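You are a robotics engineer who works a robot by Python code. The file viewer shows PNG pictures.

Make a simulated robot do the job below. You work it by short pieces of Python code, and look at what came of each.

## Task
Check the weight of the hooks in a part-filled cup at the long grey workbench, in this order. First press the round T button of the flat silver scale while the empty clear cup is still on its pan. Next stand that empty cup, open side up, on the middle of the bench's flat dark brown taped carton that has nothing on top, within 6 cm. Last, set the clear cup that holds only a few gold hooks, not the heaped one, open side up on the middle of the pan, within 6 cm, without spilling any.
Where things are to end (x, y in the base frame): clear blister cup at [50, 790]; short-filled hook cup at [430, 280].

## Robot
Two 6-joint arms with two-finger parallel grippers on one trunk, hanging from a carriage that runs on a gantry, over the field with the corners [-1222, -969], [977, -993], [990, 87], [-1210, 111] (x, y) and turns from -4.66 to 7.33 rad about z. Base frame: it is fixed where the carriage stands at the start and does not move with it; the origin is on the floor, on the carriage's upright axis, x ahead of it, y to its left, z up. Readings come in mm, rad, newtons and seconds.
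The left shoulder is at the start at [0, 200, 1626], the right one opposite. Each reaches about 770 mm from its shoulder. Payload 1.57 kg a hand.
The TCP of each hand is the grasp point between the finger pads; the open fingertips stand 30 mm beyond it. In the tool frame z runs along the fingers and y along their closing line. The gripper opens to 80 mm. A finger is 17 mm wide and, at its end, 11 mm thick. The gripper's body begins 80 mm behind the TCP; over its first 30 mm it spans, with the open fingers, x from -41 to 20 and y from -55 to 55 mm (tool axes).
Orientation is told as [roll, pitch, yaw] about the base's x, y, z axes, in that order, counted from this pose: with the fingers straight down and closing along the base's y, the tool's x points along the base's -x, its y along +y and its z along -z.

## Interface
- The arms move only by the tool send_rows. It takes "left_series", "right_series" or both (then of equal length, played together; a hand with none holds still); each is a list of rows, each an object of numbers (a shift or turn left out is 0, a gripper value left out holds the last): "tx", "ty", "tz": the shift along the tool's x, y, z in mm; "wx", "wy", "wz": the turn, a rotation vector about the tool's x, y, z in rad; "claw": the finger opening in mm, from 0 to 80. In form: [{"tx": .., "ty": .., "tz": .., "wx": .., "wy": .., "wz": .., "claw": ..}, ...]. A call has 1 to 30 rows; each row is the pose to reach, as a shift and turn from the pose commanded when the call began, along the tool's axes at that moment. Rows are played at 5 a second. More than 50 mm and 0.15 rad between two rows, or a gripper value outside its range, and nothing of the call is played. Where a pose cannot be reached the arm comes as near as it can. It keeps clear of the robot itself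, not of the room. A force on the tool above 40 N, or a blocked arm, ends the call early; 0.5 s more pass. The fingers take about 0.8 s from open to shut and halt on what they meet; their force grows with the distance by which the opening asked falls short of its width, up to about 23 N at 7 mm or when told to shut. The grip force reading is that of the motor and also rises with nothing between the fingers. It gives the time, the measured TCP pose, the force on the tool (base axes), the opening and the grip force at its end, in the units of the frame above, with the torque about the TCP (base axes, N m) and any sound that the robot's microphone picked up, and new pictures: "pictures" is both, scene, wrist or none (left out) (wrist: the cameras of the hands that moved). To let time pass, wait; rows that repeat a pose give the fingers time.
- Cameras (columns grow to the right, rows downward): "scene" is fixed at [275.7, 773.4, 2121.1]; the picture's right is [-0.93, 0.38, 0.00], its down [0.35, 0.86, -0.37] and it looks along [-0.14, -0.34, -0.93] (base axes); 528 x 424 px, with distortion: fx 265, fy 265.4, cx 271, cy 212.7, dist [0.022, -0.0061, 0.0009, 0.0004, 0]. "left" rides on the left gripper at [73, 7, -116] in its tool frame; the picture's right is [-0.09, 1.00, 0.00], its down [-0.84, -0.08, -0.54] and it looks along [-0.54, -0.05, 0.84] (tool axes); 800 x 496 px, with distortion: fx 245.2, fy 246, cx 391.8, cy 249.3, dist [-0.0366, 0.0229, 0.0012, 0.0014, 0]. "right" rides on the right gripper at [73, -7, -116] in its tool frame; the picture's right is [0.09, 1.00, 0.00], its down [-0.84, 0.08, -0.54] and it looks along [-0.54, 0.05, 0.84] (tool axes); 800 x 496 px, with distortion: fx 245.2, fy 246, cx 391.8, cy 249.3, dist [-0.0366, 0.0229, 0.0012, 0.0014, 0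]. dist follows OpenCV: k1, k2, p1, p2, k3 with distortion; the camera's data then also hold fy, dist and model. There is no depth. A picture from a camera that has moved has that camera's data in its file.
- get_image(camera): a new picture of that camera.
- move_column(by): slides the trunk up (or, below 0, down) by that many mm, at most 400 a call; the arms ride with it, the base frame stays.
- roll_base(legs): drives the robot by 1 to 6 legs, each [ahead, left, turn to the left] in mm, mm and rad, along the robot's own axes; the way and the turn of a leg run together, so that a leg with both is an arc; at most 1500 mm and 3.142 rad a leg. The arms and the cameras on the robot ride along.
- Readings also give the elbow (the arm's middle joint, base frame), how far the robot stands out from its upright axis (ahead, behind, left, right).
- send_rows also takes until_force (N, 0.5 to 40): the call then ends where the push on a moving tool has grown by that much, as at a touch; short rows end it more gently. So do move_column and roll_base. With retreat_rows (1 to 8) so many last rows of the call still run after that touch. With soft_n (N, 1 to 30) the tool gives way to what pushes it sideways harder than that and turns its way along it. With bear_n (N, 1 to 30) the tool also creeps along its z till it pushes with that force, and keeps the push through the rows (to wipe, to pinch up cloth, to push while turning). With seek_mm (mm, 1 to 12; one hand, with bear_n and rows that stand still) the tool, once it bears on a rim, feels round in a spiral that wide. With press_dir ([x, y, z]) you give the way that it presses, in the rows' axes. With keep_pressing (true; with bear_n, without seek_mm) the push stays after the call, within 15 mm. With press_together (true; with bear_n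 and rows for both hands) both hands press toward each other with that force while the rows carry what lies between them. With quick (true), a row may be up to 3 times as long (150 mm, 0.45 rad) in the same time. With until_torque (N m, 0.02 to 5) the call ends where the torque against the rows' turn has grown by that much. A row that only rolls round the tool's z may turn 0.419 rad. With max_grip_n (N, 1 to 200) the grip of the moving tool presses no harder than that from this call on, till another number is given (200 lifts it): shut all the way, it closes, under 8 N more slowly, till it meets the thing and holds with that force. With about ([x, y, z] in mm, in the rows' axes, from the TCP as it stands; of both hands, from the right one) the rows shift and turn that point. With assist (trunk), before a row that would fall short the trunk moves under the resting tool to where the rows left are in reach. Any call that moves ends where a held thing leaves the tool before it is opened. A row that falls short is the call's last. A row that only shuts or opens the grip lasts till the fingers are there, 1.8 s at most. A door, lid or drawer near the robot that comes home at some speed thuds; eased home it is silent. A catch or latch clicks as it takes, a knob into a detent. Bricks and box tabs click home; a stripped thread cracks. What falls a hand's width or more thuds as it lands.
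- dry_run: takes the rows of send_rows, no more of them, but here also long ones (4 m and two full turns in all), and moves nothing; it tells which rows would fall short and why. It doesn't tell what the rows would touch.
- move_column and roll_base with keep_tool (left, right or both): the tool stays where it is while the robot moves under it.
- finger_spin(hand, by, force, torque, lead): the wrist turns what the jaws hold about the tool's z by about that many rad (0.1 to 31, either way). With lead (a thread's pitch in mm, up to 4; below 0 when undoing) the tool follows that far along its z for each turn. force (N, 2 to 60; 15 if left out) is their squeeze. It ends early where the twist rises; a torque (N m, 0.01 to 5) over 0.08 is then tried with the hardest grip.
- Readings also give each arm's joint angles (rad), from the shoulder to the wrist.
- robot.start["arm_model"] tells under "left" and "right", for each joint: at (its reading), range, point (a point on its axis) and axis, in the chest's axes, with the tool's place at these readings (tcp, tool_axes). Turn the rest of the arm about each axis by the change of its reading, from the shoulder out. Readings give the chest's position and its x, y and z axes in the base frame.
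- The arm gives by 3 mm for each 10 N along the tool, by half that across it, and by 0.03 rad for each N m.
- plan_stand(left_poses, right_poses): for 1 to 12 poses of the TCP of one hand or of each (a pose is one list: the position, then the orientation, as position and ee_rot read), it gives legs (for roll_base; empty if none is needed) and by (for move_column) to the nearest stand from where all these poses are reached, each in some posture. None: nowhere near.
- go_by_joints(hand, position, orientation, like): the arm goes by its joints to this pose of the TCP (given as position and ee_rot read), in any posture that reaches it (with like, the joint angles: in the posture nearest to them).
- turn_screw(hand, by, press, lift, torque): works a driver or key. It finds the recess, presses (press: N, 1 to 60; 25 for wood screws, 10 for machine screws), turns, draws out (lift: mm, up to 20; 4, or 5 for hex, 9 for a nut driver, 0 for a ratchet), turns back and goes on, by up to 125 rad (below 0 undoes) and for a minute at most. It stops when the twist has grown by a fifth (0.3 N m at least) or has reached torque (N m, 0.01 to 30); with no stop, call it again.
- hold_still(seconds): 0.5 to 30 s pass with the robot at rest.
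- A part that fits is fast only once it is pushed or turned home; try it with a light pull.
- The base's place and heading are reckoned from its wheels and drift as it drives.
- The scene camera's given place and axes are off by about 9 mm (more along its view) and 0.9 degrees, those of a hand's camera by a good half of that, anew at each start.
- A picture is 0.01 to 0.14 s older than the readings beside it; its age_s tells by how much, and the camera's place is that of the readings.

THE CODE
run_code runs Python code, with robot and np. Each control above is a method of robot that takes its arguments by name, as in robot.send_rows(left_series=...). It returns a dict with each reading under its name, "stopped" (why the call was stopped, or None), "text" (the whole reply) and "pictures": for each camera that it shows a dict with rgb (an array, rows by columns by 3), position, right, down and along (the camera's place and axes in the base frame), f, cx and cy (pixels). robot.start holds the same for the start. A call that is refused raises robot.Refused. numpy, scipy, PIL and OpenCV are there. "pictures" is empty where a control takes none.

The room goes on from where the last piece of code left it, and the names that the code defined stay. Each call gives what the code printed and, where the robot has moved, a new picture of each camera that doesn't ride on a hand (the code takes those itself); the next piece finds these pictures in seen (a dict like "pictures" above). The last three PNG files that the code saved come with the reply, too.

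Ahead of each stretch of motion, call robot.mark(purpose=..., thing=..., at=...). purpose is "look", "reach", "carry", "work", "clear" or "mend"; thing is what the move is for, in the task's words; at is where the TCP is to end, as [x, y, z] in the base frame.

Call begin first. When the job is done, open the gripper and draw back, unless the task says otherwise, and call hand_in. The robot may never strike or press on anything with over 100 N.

Request:
begin()

```text
The code runs in /workdir/runs/start0.
clock: 0.0
left_position: [229.7, 199.1, 996.5]
left_ee_rot: [0.001, -0.499, 0.0]
left_wrist_force: [0.1, 0.3, -0.2]
left_moment: [-0.02, 0.0, 0.02]
left_gripper_width: 79.9
left_gripper_force: 0.1
left_joint angles: [0.0, -0.353, 0.0, 1.456, 0.0, -0.602, 0.0]
left_elbow: [-70.7, 199.5, 1329.6]
right_position: [272.9, 33.8, 997.9]
right_ee_rot: [0.001, 0.001, -0.001]
right_wrist_force: [-0.1, 0.3, 0.3]
right_moment: [-0.03, -0.01, 0.04]
right_gripper_width: 80.0
right_gripper_force: 0.1
right_joint angles: [-0.709, 0.546, 0.0, 0.414, 0.0, -0.96, 0.709]
right_elbow: [142.0, -79.7, 1386.6]
trunk travel left (down, up): [-625.0, 11.0]
robot x, y, heading: [-0.0, 0.7, -0.006]
stands out: [324.0, 133.0, 263.0, 289.0]
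chest position: [-1.4, 0.5, 1625.1]
chest axes: [[1.0, 0.0, 0.0], [0.0, 1.0, 0.0], [0.0, 0.0, 1.0]]
at 0 s; pictures: scene
```

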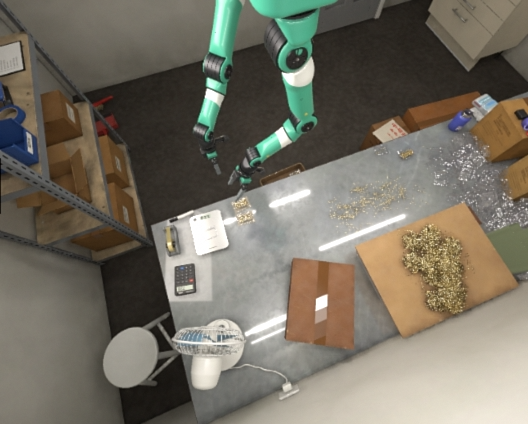

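```python
import json, cv2
from PIL import Image
s=robot.start
for k,v in s.items():
    if k not in('pictures','text'): print(k, v)
print(s['pictures'].keys())
for k,p in s['pictures'].items():
    print(k,{a:b for a,b in p.items() if a!='rgb'})
def save(p,name,scale=1,crop=None):
    im=Image.fromarray(p['rgb'])
    if crop: im=im.crop(crop)
    if scale!=1: im=im.resize((int(im.width*scale),int(im.height*scale)),Image.LANCZOS)
    im.save(name)
r=robot.get_image(camera='left'); L0=r['pictures']['left']
r=robot.get_image(camera='right'); R0=r['pictures']['right']
r=robot.get_image(camera='scene'); S0=r['pictures']['scene']
for p in (L0,R0,S0): print({a:b for a,b in p.items() if a!='rgb'})
save(L0,'L0.png',2);save(R0,'R0.png',2);save(S0,'S0.png',3)
```

```text
stopped None
clock 0.0
left_position [229.7, 199.1, 996.5]
left_ee_rot [0.001, -0.499, 0.0]
left_wrist_force [0.1, 0.3, -0.2]
left_moment [-0.02, 0.0, 0.02]
left_gripper_width 79.9
left_gripper_force 0.1
left_joint angles [0.0, -0.353, 0.0, 1.456, 0.0, -0.602, 0.0]
left_elbow [-70.7, 199.5, 1329.6]
right_position [272.9, 33.8, 997.9]
right_ee_rot [0.001, 0.001, -0.001]
right_wrist_force [-0.1, 0.3, 0.3]
right_moment [-0.03, -0.01, 0.04]
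right_gripper_width 80.0
right_gripper_force 0.1
right_joint angles [-0.709, 0.546, 0.0, 0.414, 0.0, -0.96, 0.709]
right_elbow [142.0, -79.7, 1386.6]
trunk travel left (down, up) [-625.0, 11.0]
robot x, y, heading [-0.0, 0.7, -0.006]
stands out [324.0, 133.0, 263.0, 289.0]
chest position [-1.4, 0.5, 1625.1]
chest axes [[1.0, 0.0, 0.0], [0.0, 1.0, 0.0], [0.0, 0.0, 1.0]]
arm_model {'left': {'at': [0.0, -0.35308, 0.0, 1.45578, 0.0, -0.60266, -0.00017], 'range': [[-1.8675, 1.8675], [-1.15192, 2.16421], [0.0, 0.0], [0.03491, 2.56563], [-2.86234, 2.86234], [-0.95993, 2.00713], [-3.00197, 3.00197]], 'point': [[0.0, 199.6, 95.2], [0.0, 199.6, 0.0], [-31.4, 199.6, -85.2], [-73.4, 199.6, -295.7], [-21.3, 199.6, -359.5], [121.3, 199.6, -431.7], [154.9, 199.6, -493.1]], 'axis': [[0.0, 0.0, 1.0], [0.0, -1.0, 0.0], [0.0, 0.0, 0.0], [0.0, -1.0, 0.0], [-0.8924, 0.0, 0.4512], [0.0, -1.0, 0.0], [-0.4794, 0.0, 0.8776]], 'slides': [False, False, False, False, False, False, False], 'tcp': [229.2, 199.6, -629.1], 'tool_axes': [[-0.8776, 0.0001, -0.4794], [0.0001, 1.0, 0.0001], [0.4794, 0.0, -0.8776]]}, 'right': {'at': [-0.70808, 0.54594, 0.0, 0.41399, 0.0, -0.95993, 0.70791], 'range': [[-1.8675, 1.8675], [-1.15192, 2.16421], [0.0, 0.0], [0.03491, 2.56563], [-2.86234, 2.86234], [-0.95993, 2.00713], [-3.00197, 3.00197]], 'point': [[0.0, -199.6, 95.2], [0.0, -199.6, 0.0], [35.8, -168.9, -77.6], [141.2, -78.7, -241.5], [173.4, -51.1, -312.0], [272.9, 34.1, -403.7], [272.9, 34.1, -473.7]], 'axis': [[0.0, 0.0, -1.0], [0.6504, -0.7596, 0.0], [0.0, 0.0, 0.0], [0.6504, -0.7596, 0.0], [0.6223, 0.5328, -0.5736], [0.6504, -0.7596, 0.0], [0.0, 0.0, -1.0]], 'slides': [False, False, False, False, False, False, False], 'tcp': [272.9, 34.1, -628.7], 'tool_axes': [[-1.0, -0.0001, 0.0], [-0.0001, 1.0, 0.0], [0.0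, 0.0, -1.0]]}}
dict_keys(['scene', 'right', 'left'])
scene {'position': array([ 275.7,  773.4, 2121.1]), 'right': array([-0.9257,  0.3782,  0.    ]), 'down': array([ 0.3518,  0.861 , -0.3673]), 'along': array([-0.1389, -0.34  , -0.9301]), 'f': 265.0, 'cx': 271.0, 'cy': 212.7, 'fy': 265.4, 'dist': array([ 0.022 , -0.0061,  0.0009,  0.0004,  0.    ]), 'model': 'radial', 'age_s': 0.033}
right {'position': array([ 199.7,   26.1, 1111.9]), 'right': array([-0.0925,  0.9957,  0.0015]), 'down': array([0.8364, 0.0769, 0.5426]), 'along': array([ 0.5402,  0.0514, -0.84  ]), 'f': 245.2, 'cx': 391.8, 'cy': 249.3, 'fy': 246.0, 'dist': array([-0.0366,  0.0229,  0.0012,  0.0014,  0.    ]), 'model': 'radial', 'age_s': 0.038}
left {'position': array([ 109.4,  204.8, 1064.6]), 'right': array([0.0821, 0.9955, 0.0457]), 'down': array([ 0.4745, -0.0794,  0.8767]), 'along': array([ 0.8764, -0.0503, -0.4789]), 'f': 245.2, 'cx': 391.8, 'cy': 249.3, 'fy': 246.0, 'dist': array([-0.0366,  0.0229,  0.0012,  0.0014,  0.    ]), 'model': 'radial', 'age_s': 0.028}
{'position': array([ 109.4,  204.8, 1064.6]), 'right': array([0.0821, 0.9955, 0.0457]), 'down': array([ 0.4745, -0.0794,  0.8767]), 'along': array([ 0.8764, -0.0503, -0.4789]), 'f': 245.2, 'cx': 391.8, 'cy': 249.3, 'fy': 246.0, 'dist': array([-0.0366,  0.0229,  0.0012,  0.0014,  0.    ]), 'model': 'radial', 'age_s': 0.028}
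{'position': array([ 199.7,   26.1, 1111.9]), 'right': array([-0.0925,  0.9957,  0.0015]), 'down': array([0.8364, 0.0769, 0.5426]), 'along': array([ 0.5402,  0.0514, -0.84  ]), 'f': 245.2, 'cx': 391.8, 'cy': 249.3, 'fy': 246.0, 'dist': array([-0.0366,  0.0229,  0.0012,  0.0014,  0.    ]), 'model': 'radial', 'age_s': 0.038}
{'position': array([ 275.7,  773.4, 2121.1]), 'right': array([-0.9257,  0.3782,  0.    ]), 'down': array([ 0.3518,  0.861 , -0.3673]), 'along': array([-0.1389, -0.34  , -0.9301]), 'f': 265.0, 'cx': 271.0, 'cy': 212.7, 'fy': 265.4, 'dist': array([ 0.022 , -0.0061,  0.0009,  0.0004,  0.    ]), 'model': 'radial', 'age_s': 0.033}
at 0 s; pictures: L0.png, R0.png, S0.png
```

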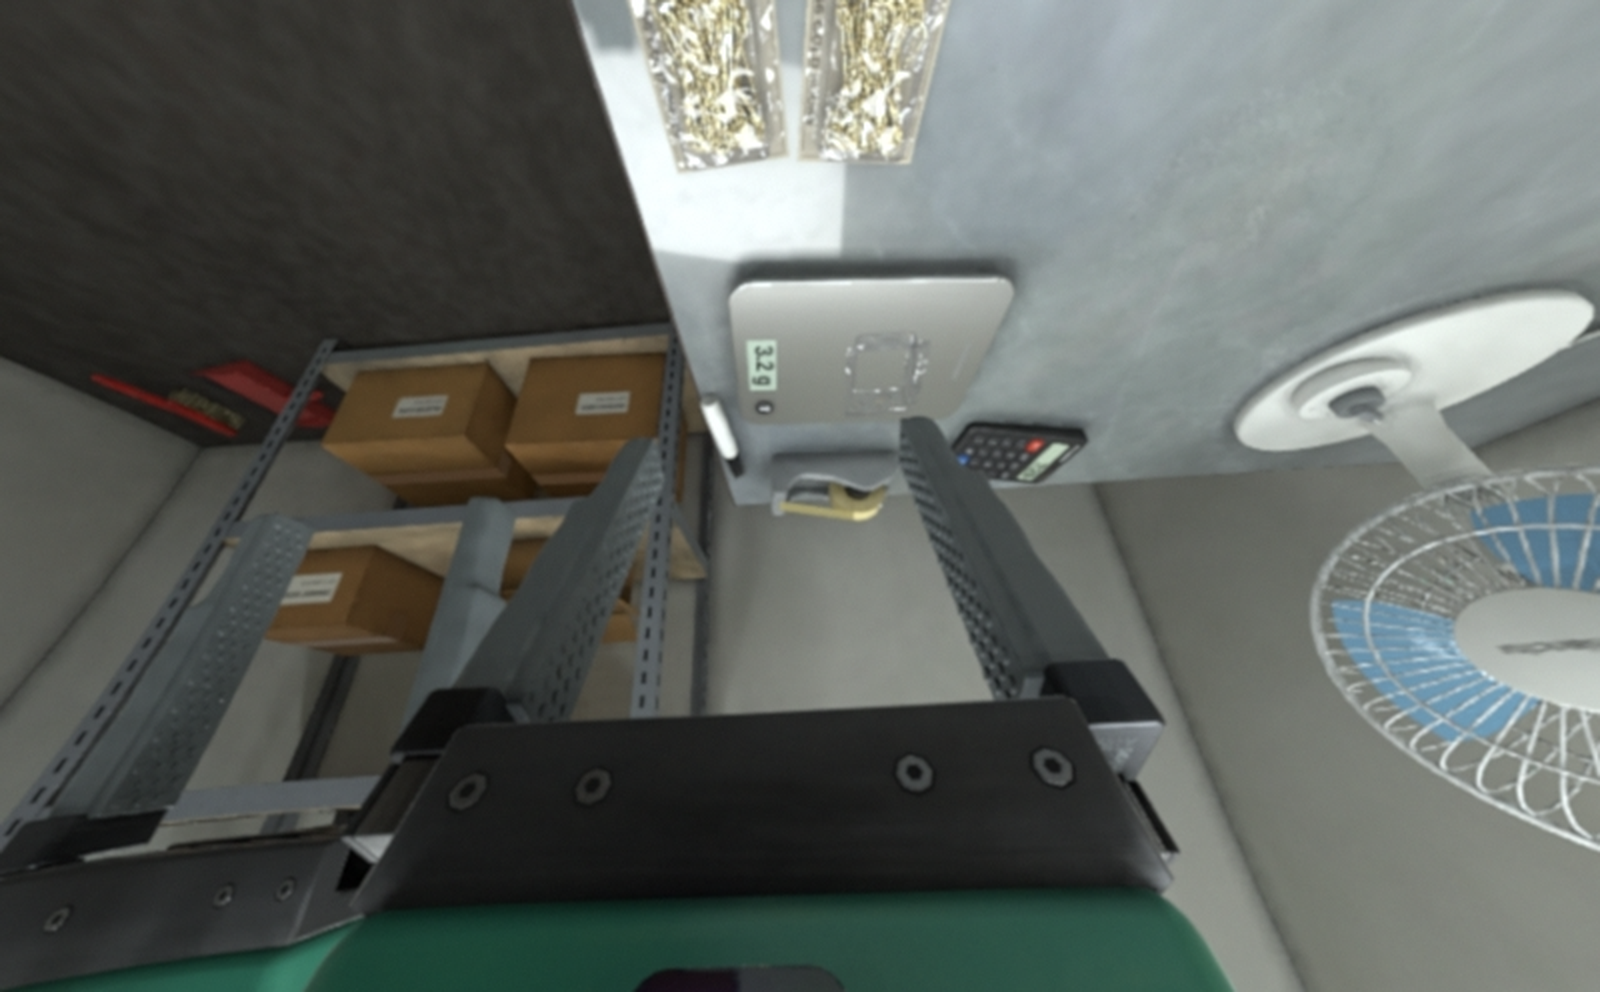

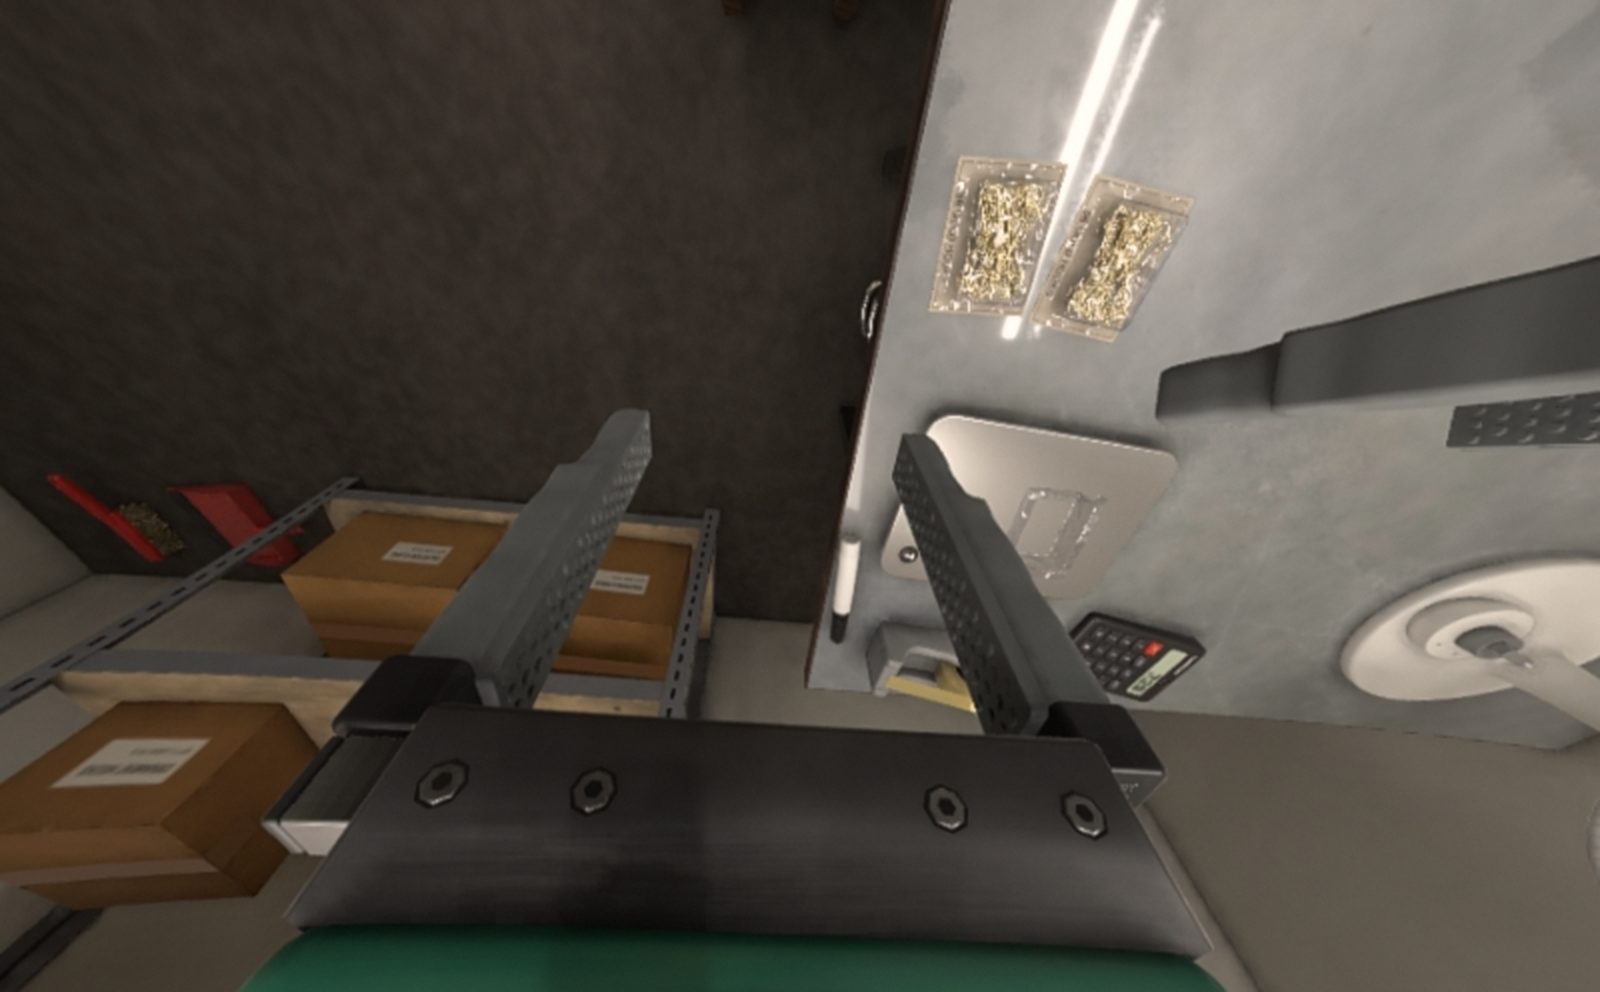

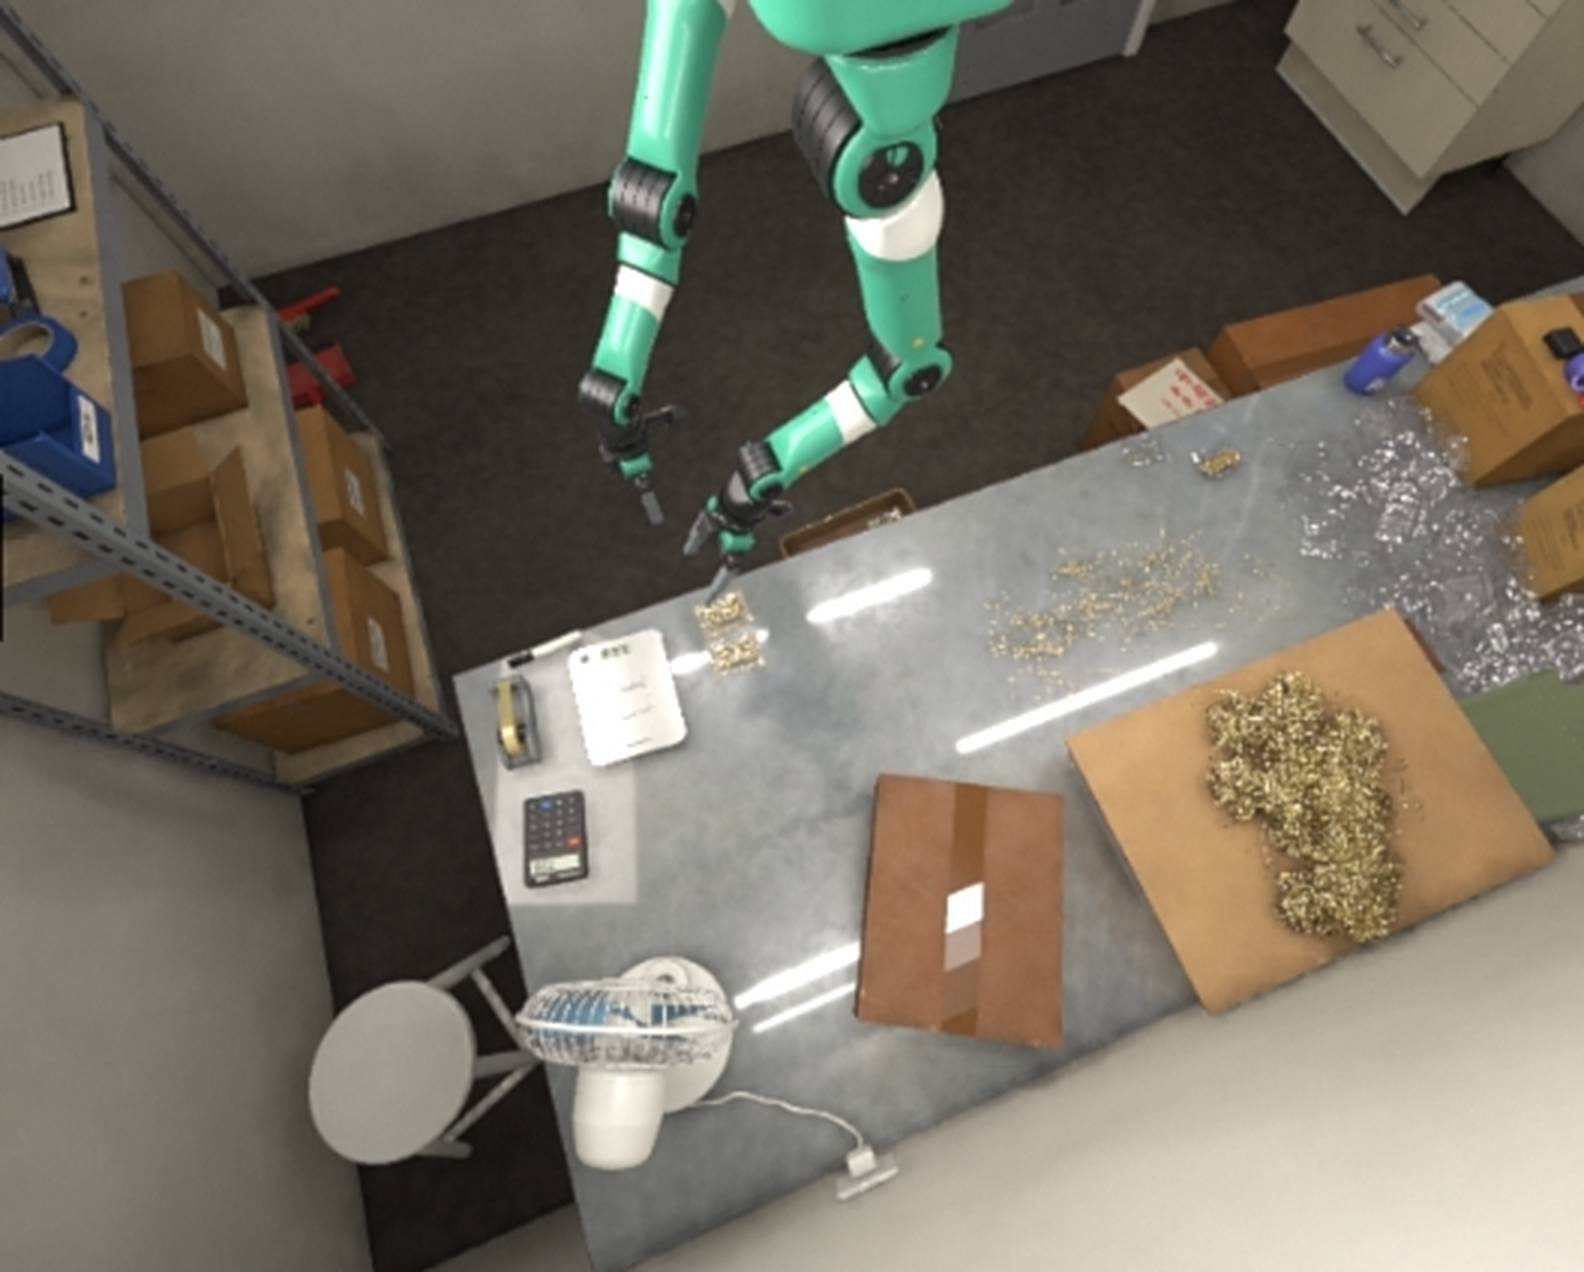

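```python
def K(p): return np.array([[p['f'],0,p['cx']],[0,p['fy'],p['cy']],[0,0,1.]])
def ray(p,u,v):
    x=cv2.undistortPointsIter(np.array([[[u,v]]],float),K(p),np.array(p['dist'],float),None,None,(cv2.TERM_CRITERIA_COUNT|cv2.TERM_CRITERIA_EPS,100,1e-9))[0,0]
    d=x[0]*np.array(p['right'])+x[1]*np.array(p['down'])+np.array(p['along'])
    return np.array(p['position'],float),d/np.linalg.norm(d)
def onz(p,u,v,z):
    o,d=ray(p,u,v); return o+d*(z-o[2])/d[2]
def proj(p,X):
    X=np.atleast_2d(np.array(X,float))-np.array(p['position'])
    c=np.stack([X@p['right'],X@p['down'],X@p['along']],1)
    return cv2.projectPoints(c,np.zeros(3),np.zeros(3),K(p),np.array(p['dist'],float))[0][:,0]
def tri(*obs):
    A=np.zeros((3,3));b=np.zeros(3);R=[]
    for p,u,v in obs:
        o,d=ray(p,u,v);M=np.eye(3)-np.outer(d,d);A+=M;b+=M@o;R.append((o,M))
    X=np.linalg.solve(A,b)
    return X.round(1),[round(float(np.linalg.norm(M@(X-o))),1) for o,M in R]
from PIL import ImageDraw
def zoom(p,name,box,scale,grid=10,pts=None):
    im=Image.fromarray(p['rgb']).crop(box); im=im.resize((im.width*scale,im.height*scale),Image.BICUBIC)
    d=ImageDraw.Draw(im)
    if grid:
        for u in range((box[0]//grid+1)*grid,box[2],grid):
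            x=(u-box[0]+.5)*scale; d.line([x,0,x,8],fill=(255,0,0)); d.text((x+2,8),str(u),fill=(255,0,0))
        for v in range((box[1]//grid+1)*grid,box[3],grid):
            y=(v-box[1]+.5)*scale; d.line([0,y,8,y],fill=(255,0,0)); d.text((10,y-5),str(v),fill=(255,0,0))
    if pts is not None:
        for u,v in pts:
            x=(u-box[0]+.5)*scale;y=(v-box[1]+.5)*scale; d.ellipse([x-3,y-3,x+3,y+3],outline=(255,0,255))
    im.save(name)
zoom(S0,'a.png',(350,120,440,190),14)
zoom(L0,'b.png',(350,125,520,235),9)
zoom(R0,'c.png',(430,195,600,315),9)
```

```text
at 0 s; pictures: a.png, b.png, c.png
```

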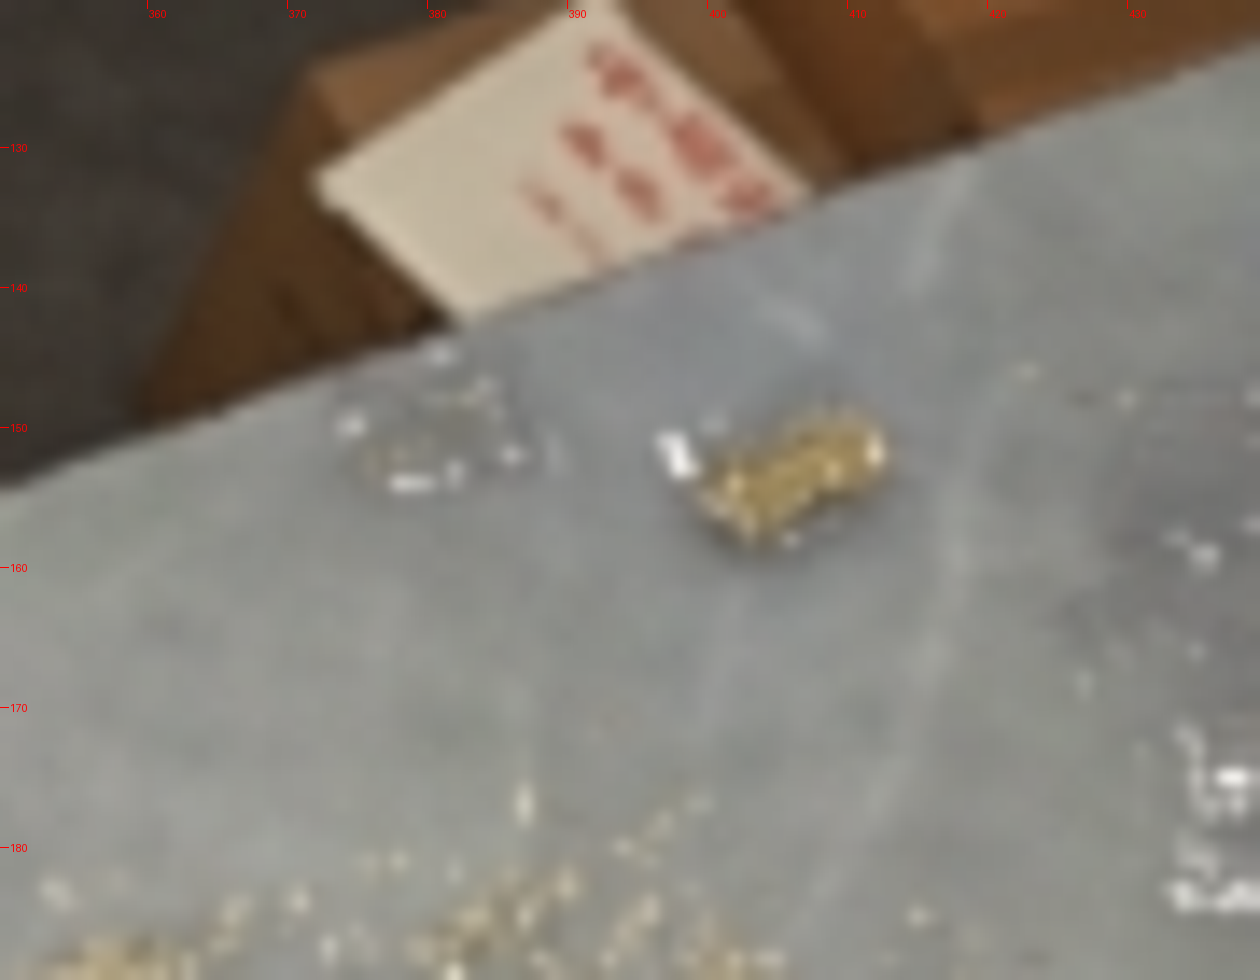

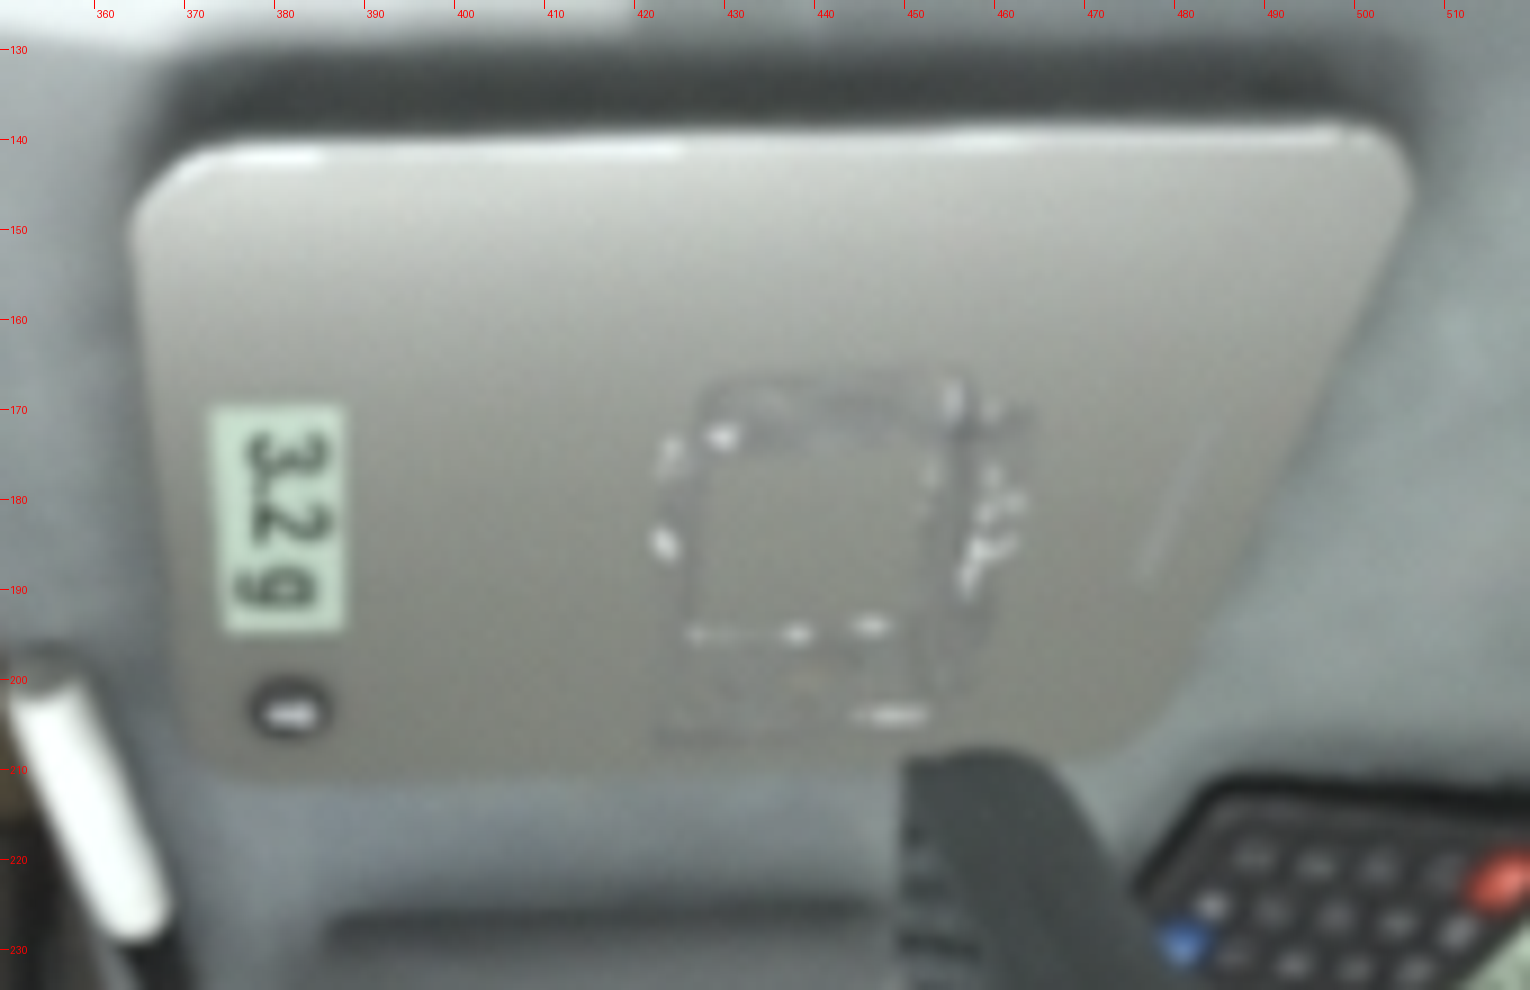

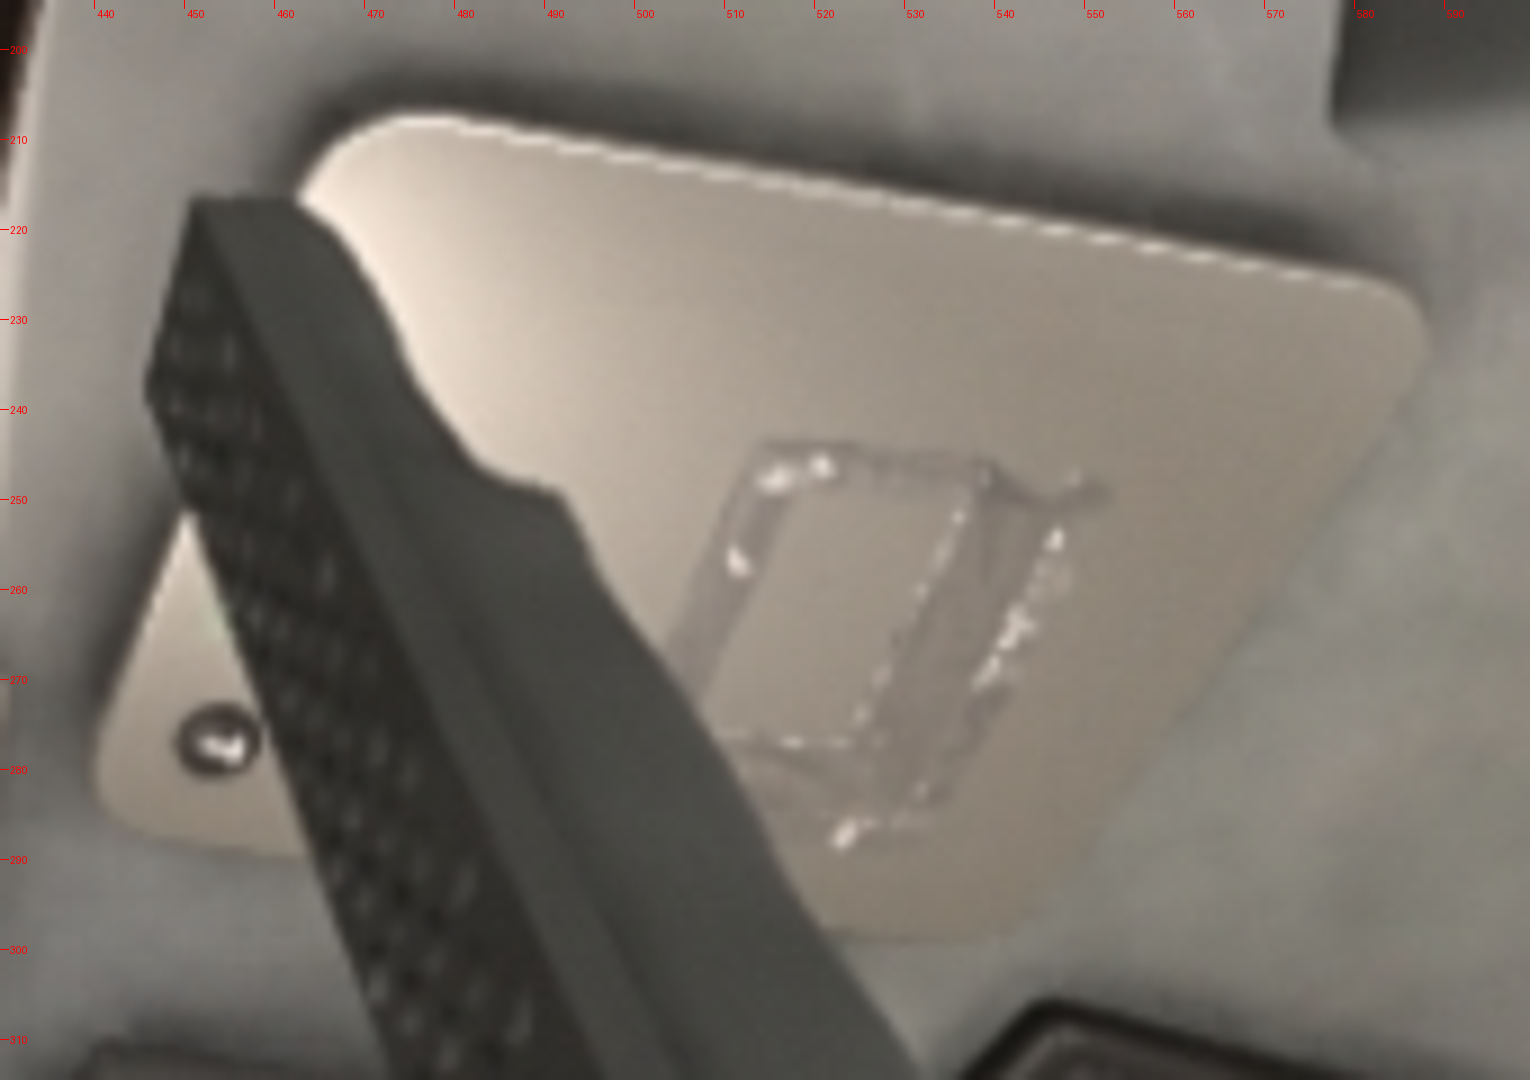

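```python
zoom(S0,'a.png',(160,190,270,305),10)
zoom(S0,'b.png',(270,240,380,360),9)
print('button',tri((L0,381.8,203.2),(R0,453.8,276.9)))
print('button',tri((L0,381.8,203.2),(R0,453.8,276.9),(S0,194.6,219)))
print('calc red',tri((L0,517.5,222.5),(R0,576.5,324.3)),tri((L0,517.5,222.5),(R0,576.5,324.3),(S0,191,280)))
```

```text
button (array([477.3, 168.3, 760. ]), [1.5, 1.5])
button (array([468.9, 163.8, 771. ]), [6.4, 1.6, 6.4])
calc red (array([578.3, 459.9, 764. ]), [1.8, 1.8]) (array([578.7, 460. , 763.9]), [1.8, 1.9, 0.3])
at 0 s; pictures: a.png, b.png
```

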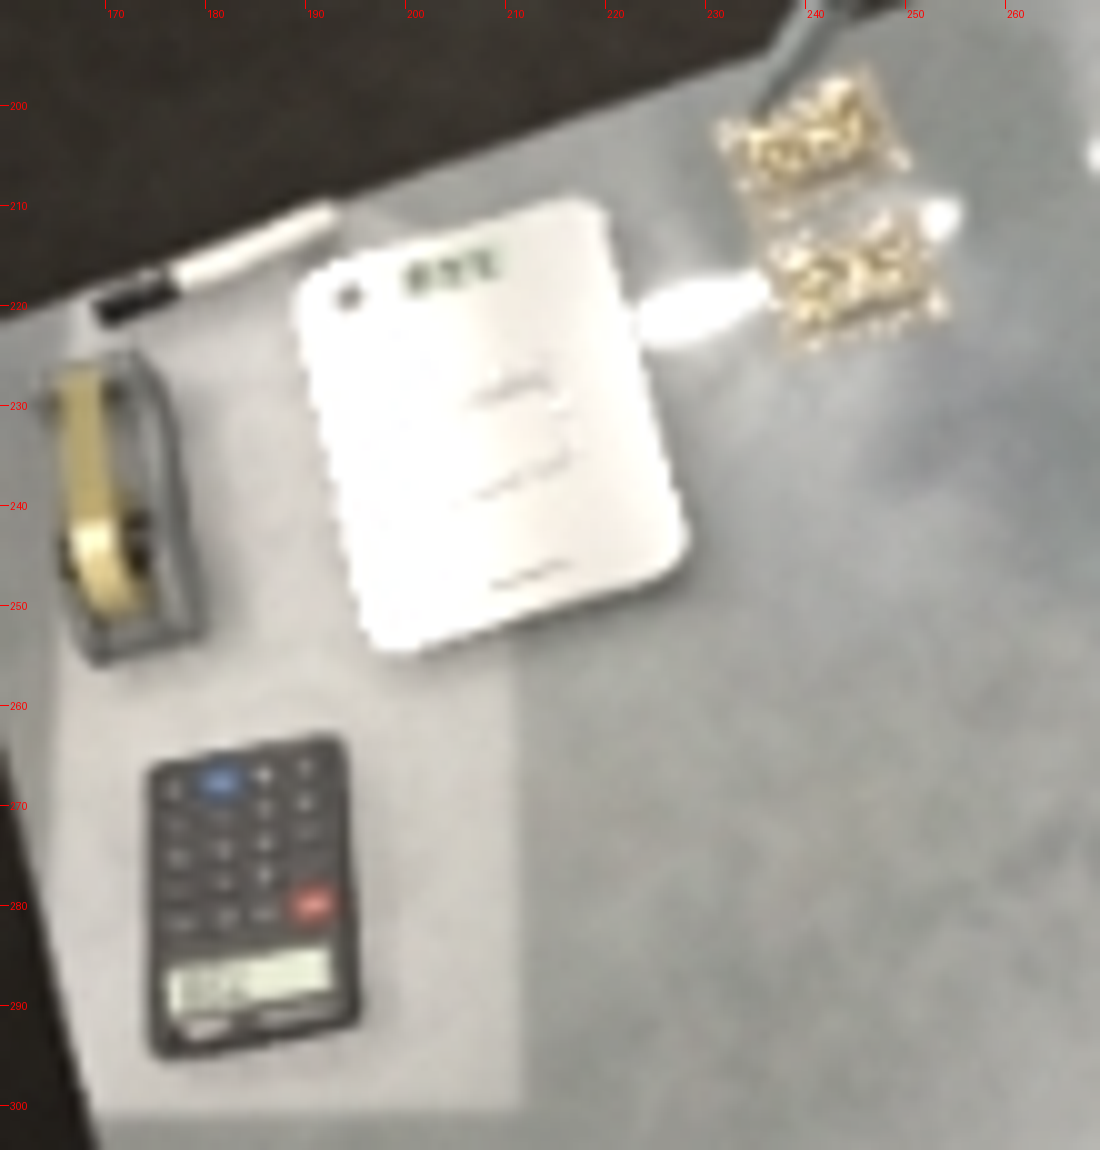

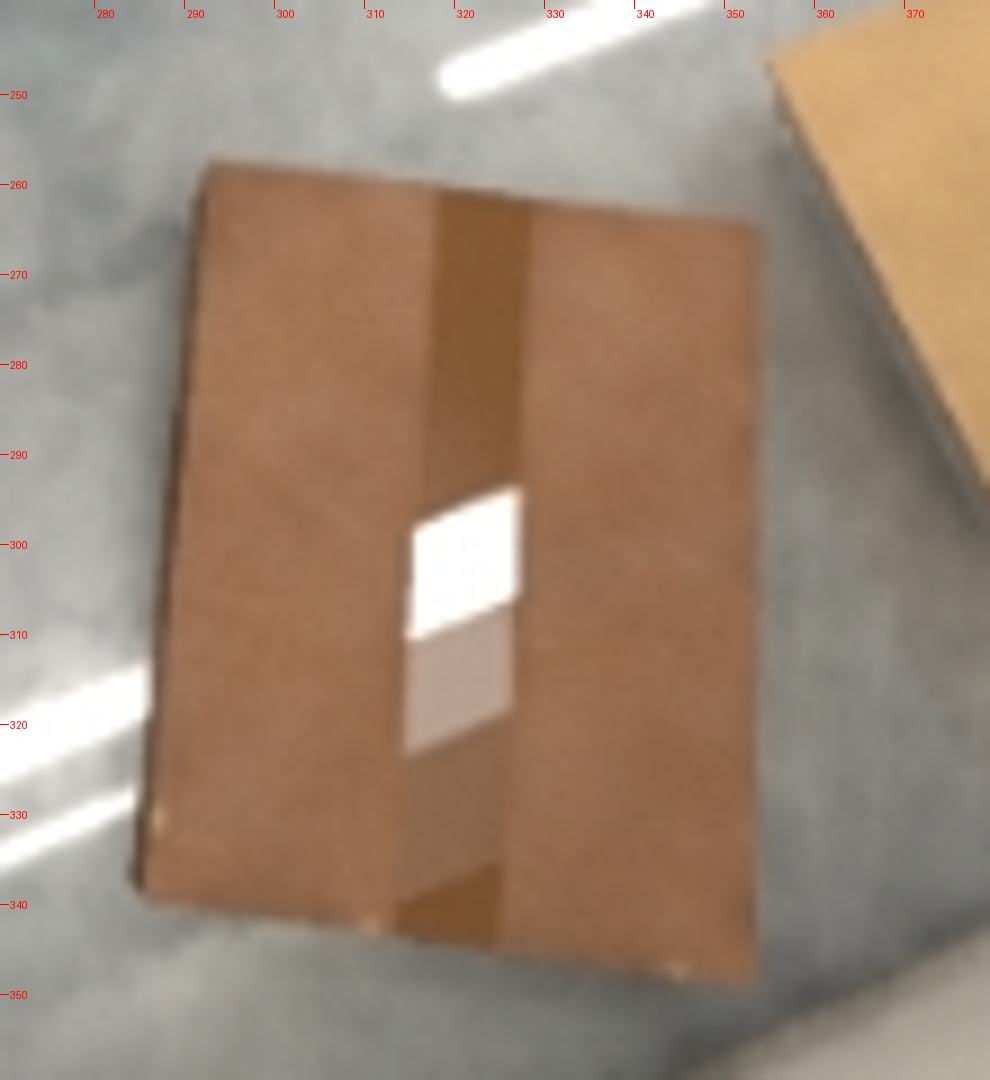

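```python
np.set_printoptions(suppress=True,precision=1,linewidth=160)
for z in (760,770,780):
    print(z,'btn',onz(L0,381.8,203.2,z),onz(R0,453.8,276.9,z),onz(S0,194.4,219,z))
    print('  cupbase L',[onz(L0,u,v,z) for u,v in [(428,167),(456,166),(451,194),(426,195)]])
    print('  cupbase R',[onz(R0,u,v,z) for u,v in [(514,244),(538,246),(526,277),(510,277)]])
    print('  scale S',[onz(S0,u,v,z) for u,v in [(187.5,217),(220,208),(229.5,246),(196,256)]])
for z in (800,830,860):
    c=[onz(S0,u,v,z) for u,v in [(292.5,257),(354,264.5),(353.5,349.5),(285,339.5)]]
    print(z,c,np.mean(c,0))
for z in (750,770):
    print('few',onz(S0,380.5,151,z),'heap',onz(S0,406,153.5,z))
    print('edge',onz(S0,151.5,225.5,z),onz(S0,350,154.5,z),onz(S0,440,123,z))
print('fan',[onz(S0,u,v,1100) for u,v in [(172,341),(246,341),(208,326)]])
print('blister',tri((L0,339,85),(R0,465,155.5)),tri((L0,456.5,81.5),(R0,557,171)))
print('table corner',tri((L0,368,253),(R0,403,344)))
```

```text
760 btn [479.4 168.9 760. ] [475.7 167.2 760. ] [473.7 151.7 760. ]
  cupbase L [array([398.9, 254. , 760. ]), array([402.3, 299.8, 760. ]), array([470.5, 300.3, 760. ]), array([467.1, 253.4, 760. ])]
  cupbase R [array([396.3, 253. , 760. ]), array([396.3, 295.7, 760. ]), array([463.8, 301.5, 760. ]), array([466.5, 271.6, 760. ])]
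  scale S [array([505.3, 126.1, 760. ]), array([324.2, 142.6, 760. ]), array([345.5, 367.2, 760. ]), array([522.9, 351.6, 760. ])]
770 btn [467.2 170.1 770. ] [467.8 163.1 770. ] [472.3 156.2 770. ]
  cupbase L [array([389.4, 252.4, 770. ]), array([392.6, 296.7, 770. ]), array([458.6, 297.1, 770. ]), array([455.4, 251.8, 770. ])]
  cupbase R [array([390.7, 246.5, 770. ]), array([390.7, 288. , 770. ]), array([456.3, 293.7, 770. ]), array([458.9, 264.6, 770. ])]
  scale S [array([503.7, 130.9, 770. ]), array([323.9, 147.3, 770. ]), array([344.9, 370.2, 770. ]), array([521. , 354.7, 770. ])]
780 btn [455.1 171.2 780. ] [460.  159.1 780. ] [470.8 160.8 780. ]
  cupbase L [array([379.9, 250.8, 780. ]), array([383. , 293.5, 780. ]), array([446.8, 294. , 780. ]), array([443.6, 250.2, 780. ])]
  cupbase R [array([385.1, 240.1, 780. ]), array([385.1, 280.4, 780. ]), array([448.8, 285.8, 780. ]), array([451.4, 257.6, 780. ])]
  scale S [array([502. , 135.7, 780. ]), array([323.5, 151.9, 780. ]), array([344.4, 373.2, 780. ]), array([519.2, 357.8, 780. ])]
800 [array([ 68.8, 552.4, 800. ]), array([-198.4,  701.4,  800. ]), array([ -13.7, 1029.4,  800. ]), array([251.3, 879.5, 800. ])] [ 27.  790.7 800. ]
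830 [array([ 73.5, 557.4, 830. ]), array([-187.6,  703. ,  830. ]), array([  -7.1, 1023.6,  830. ]), array([251.9, 877.1, 830. ])] [ 32.7 790.3 830. ]
860 [array([ 78.2, 562.4, 860. ]), array([-176.9,  704.6,  860. ]), array([  -0.6, 1017.8,  860. ]), array([252.4, 874.7, 860. ])] [ 38.3 789.9 860. ]
few [-699.6  150.5  750. ] heap [-832.   224.6  750. ]
edge [700.8  95.3 750. ] [-516.6  102.2  750. ] [-1153.9   111.1   750. ]
few [-685.4  159.6  770. ] heap [-815.9  232.6  770. ]
edge [694.6 105.2 770. ] [-505.1  112.   770. ] [-1133.1   120.7   770. ]
fan [array([ 620. ,  711.1, 1100. ]), array([ 383.7,  808.6, 1100. ]), array([ 491.4,  713.2, 1100. ])]
blister (array([268.2, 140.3, 741.5]), [1.2, 1.2]) (array([276.8, 283.8, 744.4]), [2.6, 2.6])
table corner (array([709.5, 102.1, 740.2]), [2.2, 2.2])
at 0 s; pictures: none, as the robot has not moved
```

```python
from scipy.spatial.transform import Rotation as Ro, Slerp
from scipy.optimize import least_squares
RZ=np.diag([-1.,1,-1])
def Rm(rpy): return Ro.from_euler('xyz',rpy).as_matrix()@RZ
def rpy(R): return Ro.from_matrix(R@RZ).as_euler('xyz')
AM=robot.start['arm_model']
def fk(h,q,full=False):
    m=AM[h]; R=np.eye(3); t=np.zeros(3); P=[]
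    for i in range(7):
        a=np.array(m['axis'][i],float); pt=np.array(m['point'][i],float)
        P.append(R@pt+t)
        if np.linalg.norm(a)<.5: continue
        Ri=Ro.from_rotvec(a/np.linalg.norm(a)*(q[i]-m['at'][i])).as_matrix()
        t=t+R@(pt-Ri@pt); R=R@Ri
    p=R@np.array(m['tcp'])+t; T=R@np.array(m['tool_axes']).T
    return (p,T,P) if full else (p,T)
IDX=[0,1,3,4,5,6]
def ik(h,p,R,chest,q0,head=0):
    Rh=Ro.from_euler('z',head).as_matrix()
    p=Rh.T@(np.array(p,float)-chest); R=Rh.T@R
    rg=np.array(AM[h]['range'])[IDX]
    def mk(x): q=np.zeros(7); q[IDX]=x; return q
    def f(x):
        a,T=fk(h,mk(x)); return np.r_[a-p,200*Ro.from_matrix(T@R.T).as_rotvec()]
    r=least_squares(f,np.clip(np.array(q0)[IDX],rg[:,0]+1e-4,rg[:,1]-1e-4),bounds=(rg[:,0],rg[:,1]))
    return mk(r.x),float(np.linalg.norm(r.fun))
print(fk('left',AM['left']['at'])[1].round(2).tolist(),Rm([0,-.5,0]).round(2).tolist())
np.set_printoptions(precision=2)
qL=np.array(AM['left']['at']);qR=np.array(AM['right']['at'])
for pit,H in ((.6,1425),(.65,1415),(.7,1400)):
    ch=np.array([100,80,H]); print(pit,H)
    for n,p,y in [('hov',[455,167,860],0),('btn',[464,167,790],0),('cuph',[410,276,850],0),('cup',[425,276,793],0),('lift',[400,300,895],0),('mid',[330,570,900],.85),('cart+',[50,785,905],1.6),('cart',[50,785,860],1.6),('cart lo',[50,785,830],1.6)]:
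        q,e=ik('left',p,Rm([0,-pit,y]),ch,qL); print('  ',n,q,round(e,1))
print('rim',tri((L0,464,170.5),(R0,553,249)),tri((L0,453,204),(R0,533,286)))
print('carton in L0',proj(L0,[[251,877,830],[251,877,742]]),'R0',proj(R0,[[73,557,830],[73,557,742],[251,877,830]]))
print(onz(S0,283.5,337,742),onz(S0,291,261.5,742))
print('shelf',onz(S0,151,245,0),onz(S0,85,97,0),'bottle',onz(S0,452,127,742))
```

```text
[[-0.88, 0.0, 0.48], [0.0, 1.0, 0.0], [-0.48, 0.0, -0.88]] [[-0.88, 0.0, 0.48], [0.0, 1.0, 0.0], [-0.48, 0.0, -0.88]]
0.6 1425
   hov [-0.46 -0.01  0.    1.4  -0.33 -0.86  0.61] 0.0
   btn [-0.44  0.17  0.    0.83 -0.53 -0.5   0.85] 0.0
   cuph [-0.02 -0.23  0.    1.57 -0.02 -0.74  0.03] 0.0
   cup [-0.02 -0.09  0.    1.16 -0.02 -0.47  0.03] 0.0
   lift [ 0.12 -0.3   0.    1.82  0.08 -0.92 -0.15] 0.0
   mid [ 0.93 -0.08  0.    1.64  0.05 -0.96 -0.09] 0.8
   cart+ [ 1.69  0.42  0.    0.98  0.07 -0.81 -0.13] 0.0
   cart [ 1.69  0.57  0.    0.51  0.11 -0.48 -0.18] 0.0
   cart lo [ 1.69  0.64  0.    0.25  0.17 -0.28 -0.24] 17.0
0.65 1415
   hov [-0.48 -0.04  0.    1.45 -0.38 -0.85  0.65] 0.0
   btn [-0.46  0.12  0.    0.91 -0.58 -0.51  0.9 ] 0.0
   cuph [-0.02 -0.27  0.    1.61 -0.02 -0.7   0.03] 0.0
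   cup [-0.02 -0.12  0.    1.21 -0.03 -0.44  0.04] 0.0
   lift [ 0.12 -0.34  0.    1.86  0.1  -0.88 -0.16] 0.0
   mid [ 0.93 -0.11  0.    1.69  0.06 -0.93 -0.1 ] 0.0
   cart+ [ 1.69  0.38  0.    1.07  0.08 -0.8  -0.13] 0.0
   cart [ 1.69  0.48  0.    0.7   0.11 -0.53 -0.17] 0.0
   cart lo [ 1.69  0.63  0.    0.25  0.23 -0.24 -0.3 ] 8.5
0.7 1400
   hov [-0.49 -0.08  0.    1.52 -0.42 -0.85  0.67] 0.0
   btn [-0.47  0.06  0.    1.03 -0.62 -0.53  0.92] 0.0
   cuph [-0.02 -0.3   0.    1.68 -0.02 -0.67  0.03] 0.0
   cup [-0.02 -0.17  0.    1.3  -0.03 -0.43  0.04] 0.0
   lift [ 0.13 -0.37  0.    1.92  0.11 -0.86 -0.17] 0.0
   mid [ 0.93 -0.14  0.    1.76  0.07 -0.92 -0.11] 0.0
   cart+ [ 1.7   0.33  0.    1.18  0.09 -0.81 -0.13] 0.0
   cart [ 1.7   0.4   0.    0.87  0.12 -0.57 -0.17] 0.0
   cart lo [ 1.7   0.53  0.    0.47  0.2  -0.31 -0.27] 0.0
rim (array([386.8, 304.5, 785.2]), [1.5, 1.5]) (array([458.2, 296.6, 792.6]), [0.6, 0.6])
carton in L0 [[3460.42 -627.52]
 [1988.13 -393.79]] R0 [[2071.66 -427.67]
 [1075.7   -86.31]
 [1744.77  179.72]]
[252.61 871.87 742.  ] [ 76.52 561.31 742.  ]
shelf [ 974.59 -111.11    0.  ] [ 1244.27 -1906.43     0.  ] bottle [-1212.98   162.34   742.  ]
at 0 s; pictures: none, as the robot has not moved
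```

```python
st=dict(robot.start)
def upd(r):
    global st
    st={**st,**{k:v for k,v in r.items() if k!='pictures'}}; return r
def pose(h): return np.array(st[h+'_position'],float),Rm(st[h+'_ee_rot'])
def brief(r,h='left'):
    print('t',r['clock'],'stop',r['stopped'],'| pos',r[h+'_position'],'rot',r[h+'_ee_rot'],'F',r[h+'_wrist_force'],'w',r[h+'_gripper_width'],'gf',r[h+'_gripper_force'],'| q',r[h+'_joint angles'],'| base',r['robot x, y, heading'],'chest',r['chest position'])
def torows(h,path):
    p0,R0_=pose(h); rows=[]
    for p,R,c in path:
        t=R0_.T@(np.array(p)-p0); w=Ro.from_matrix(R0_.T@R).as_rotvec()
        d=dict(tx=t[0],ty=t[1],tz=t[2],wx=w[0],wy=w[1],wz=w[2])
        if c is not None: d['claw']=c
        rows.append({k:round(float(v),4) for k,v in d.items()})
    return rows
def ease(n):
    s=np.arange(1,n+1)/n; return .35*s+.65*(1-np.cos(np.pi*s))/2
def bez(P,s):
    P=[np.array(a,float) for a in P]
    while len(P)>1: P=[a*(1-s)+b*s for a,b in zip(P[:-1],P[1:])]
    return P[0]
def curve(h,ctrl,R1,n,claw=None,p0=None,Ra=None):
    if p0 is None: p0,Ra=pose(h)
    sl=Slerp([0,1],Ro.from_matrix([Ra,R1]))
    return [(bez([p0]+list(ctrl),s),sl(min(s,1)).as_matrix(),claw) for s in ease(n)]
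def check(h,path):
    q=np.array(st[h+'_joint angles']); ch=np.array(st['chest position']); p0,Ra=pose(h); worst=0;ms=0;mr=0
    for p,R,c in path:
        q,e=ik(h,p,R,ch,q,st['robot x, y, heading'][2]*0); worst=max(worst,e)
        ms=max(ms,np.linalg.norm(p-p0)); mr=max(mr,Ro.from_matrix(Ra.T@R).magnitude()); p0,Ra=p,R
    print(h,'ik worst',round(worst,1),'step',round(ms,1),round(mr,3),'q end',q)
PIT=.68
pl=curve('left',[[352,88,1080]],Rm([0,-PIT,0]),9,claw=0)
pr=curve('right',[[250,-230,1090]],Rm([0,-.75,0]),9)
check('left',pl);check('right',pr)
d=robot.dry_run(left_series=torows('left',pl),right_series=torows('right',pr)); print(d['text'])
```

```text
left ik worst 0.0 step 28.1 0.027 q end [-0.49 -0.07  0.    1.5  -0.4  -0.85  0.66]
right ik worst 32.3 step 42.5 0.114 q end [ 0.31 -0.51  0.    1.83  0.36 -0.63 -0.52]
left hand would fall short: row 7, 8, 9 (row 7: the arm would meet the other arm; short by 4.0 mm and 0.0 rad; the last pose is in reach with the trunk moved by -150.0 mm; with assist the robot looks for a place from which the rows are in reach)
right hand would fall short: row 1, 2, 3, 4, 5, 6, 7, 8, 9 (row 1: joint 5 at its end (1 is at the shoulder); short by 16.0 mm and 0.035 rad; another posture of the arm reaches the last pose; with assist the robot looks for a place from which the rows are in reach)
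at 0 s; pictures: scene
```

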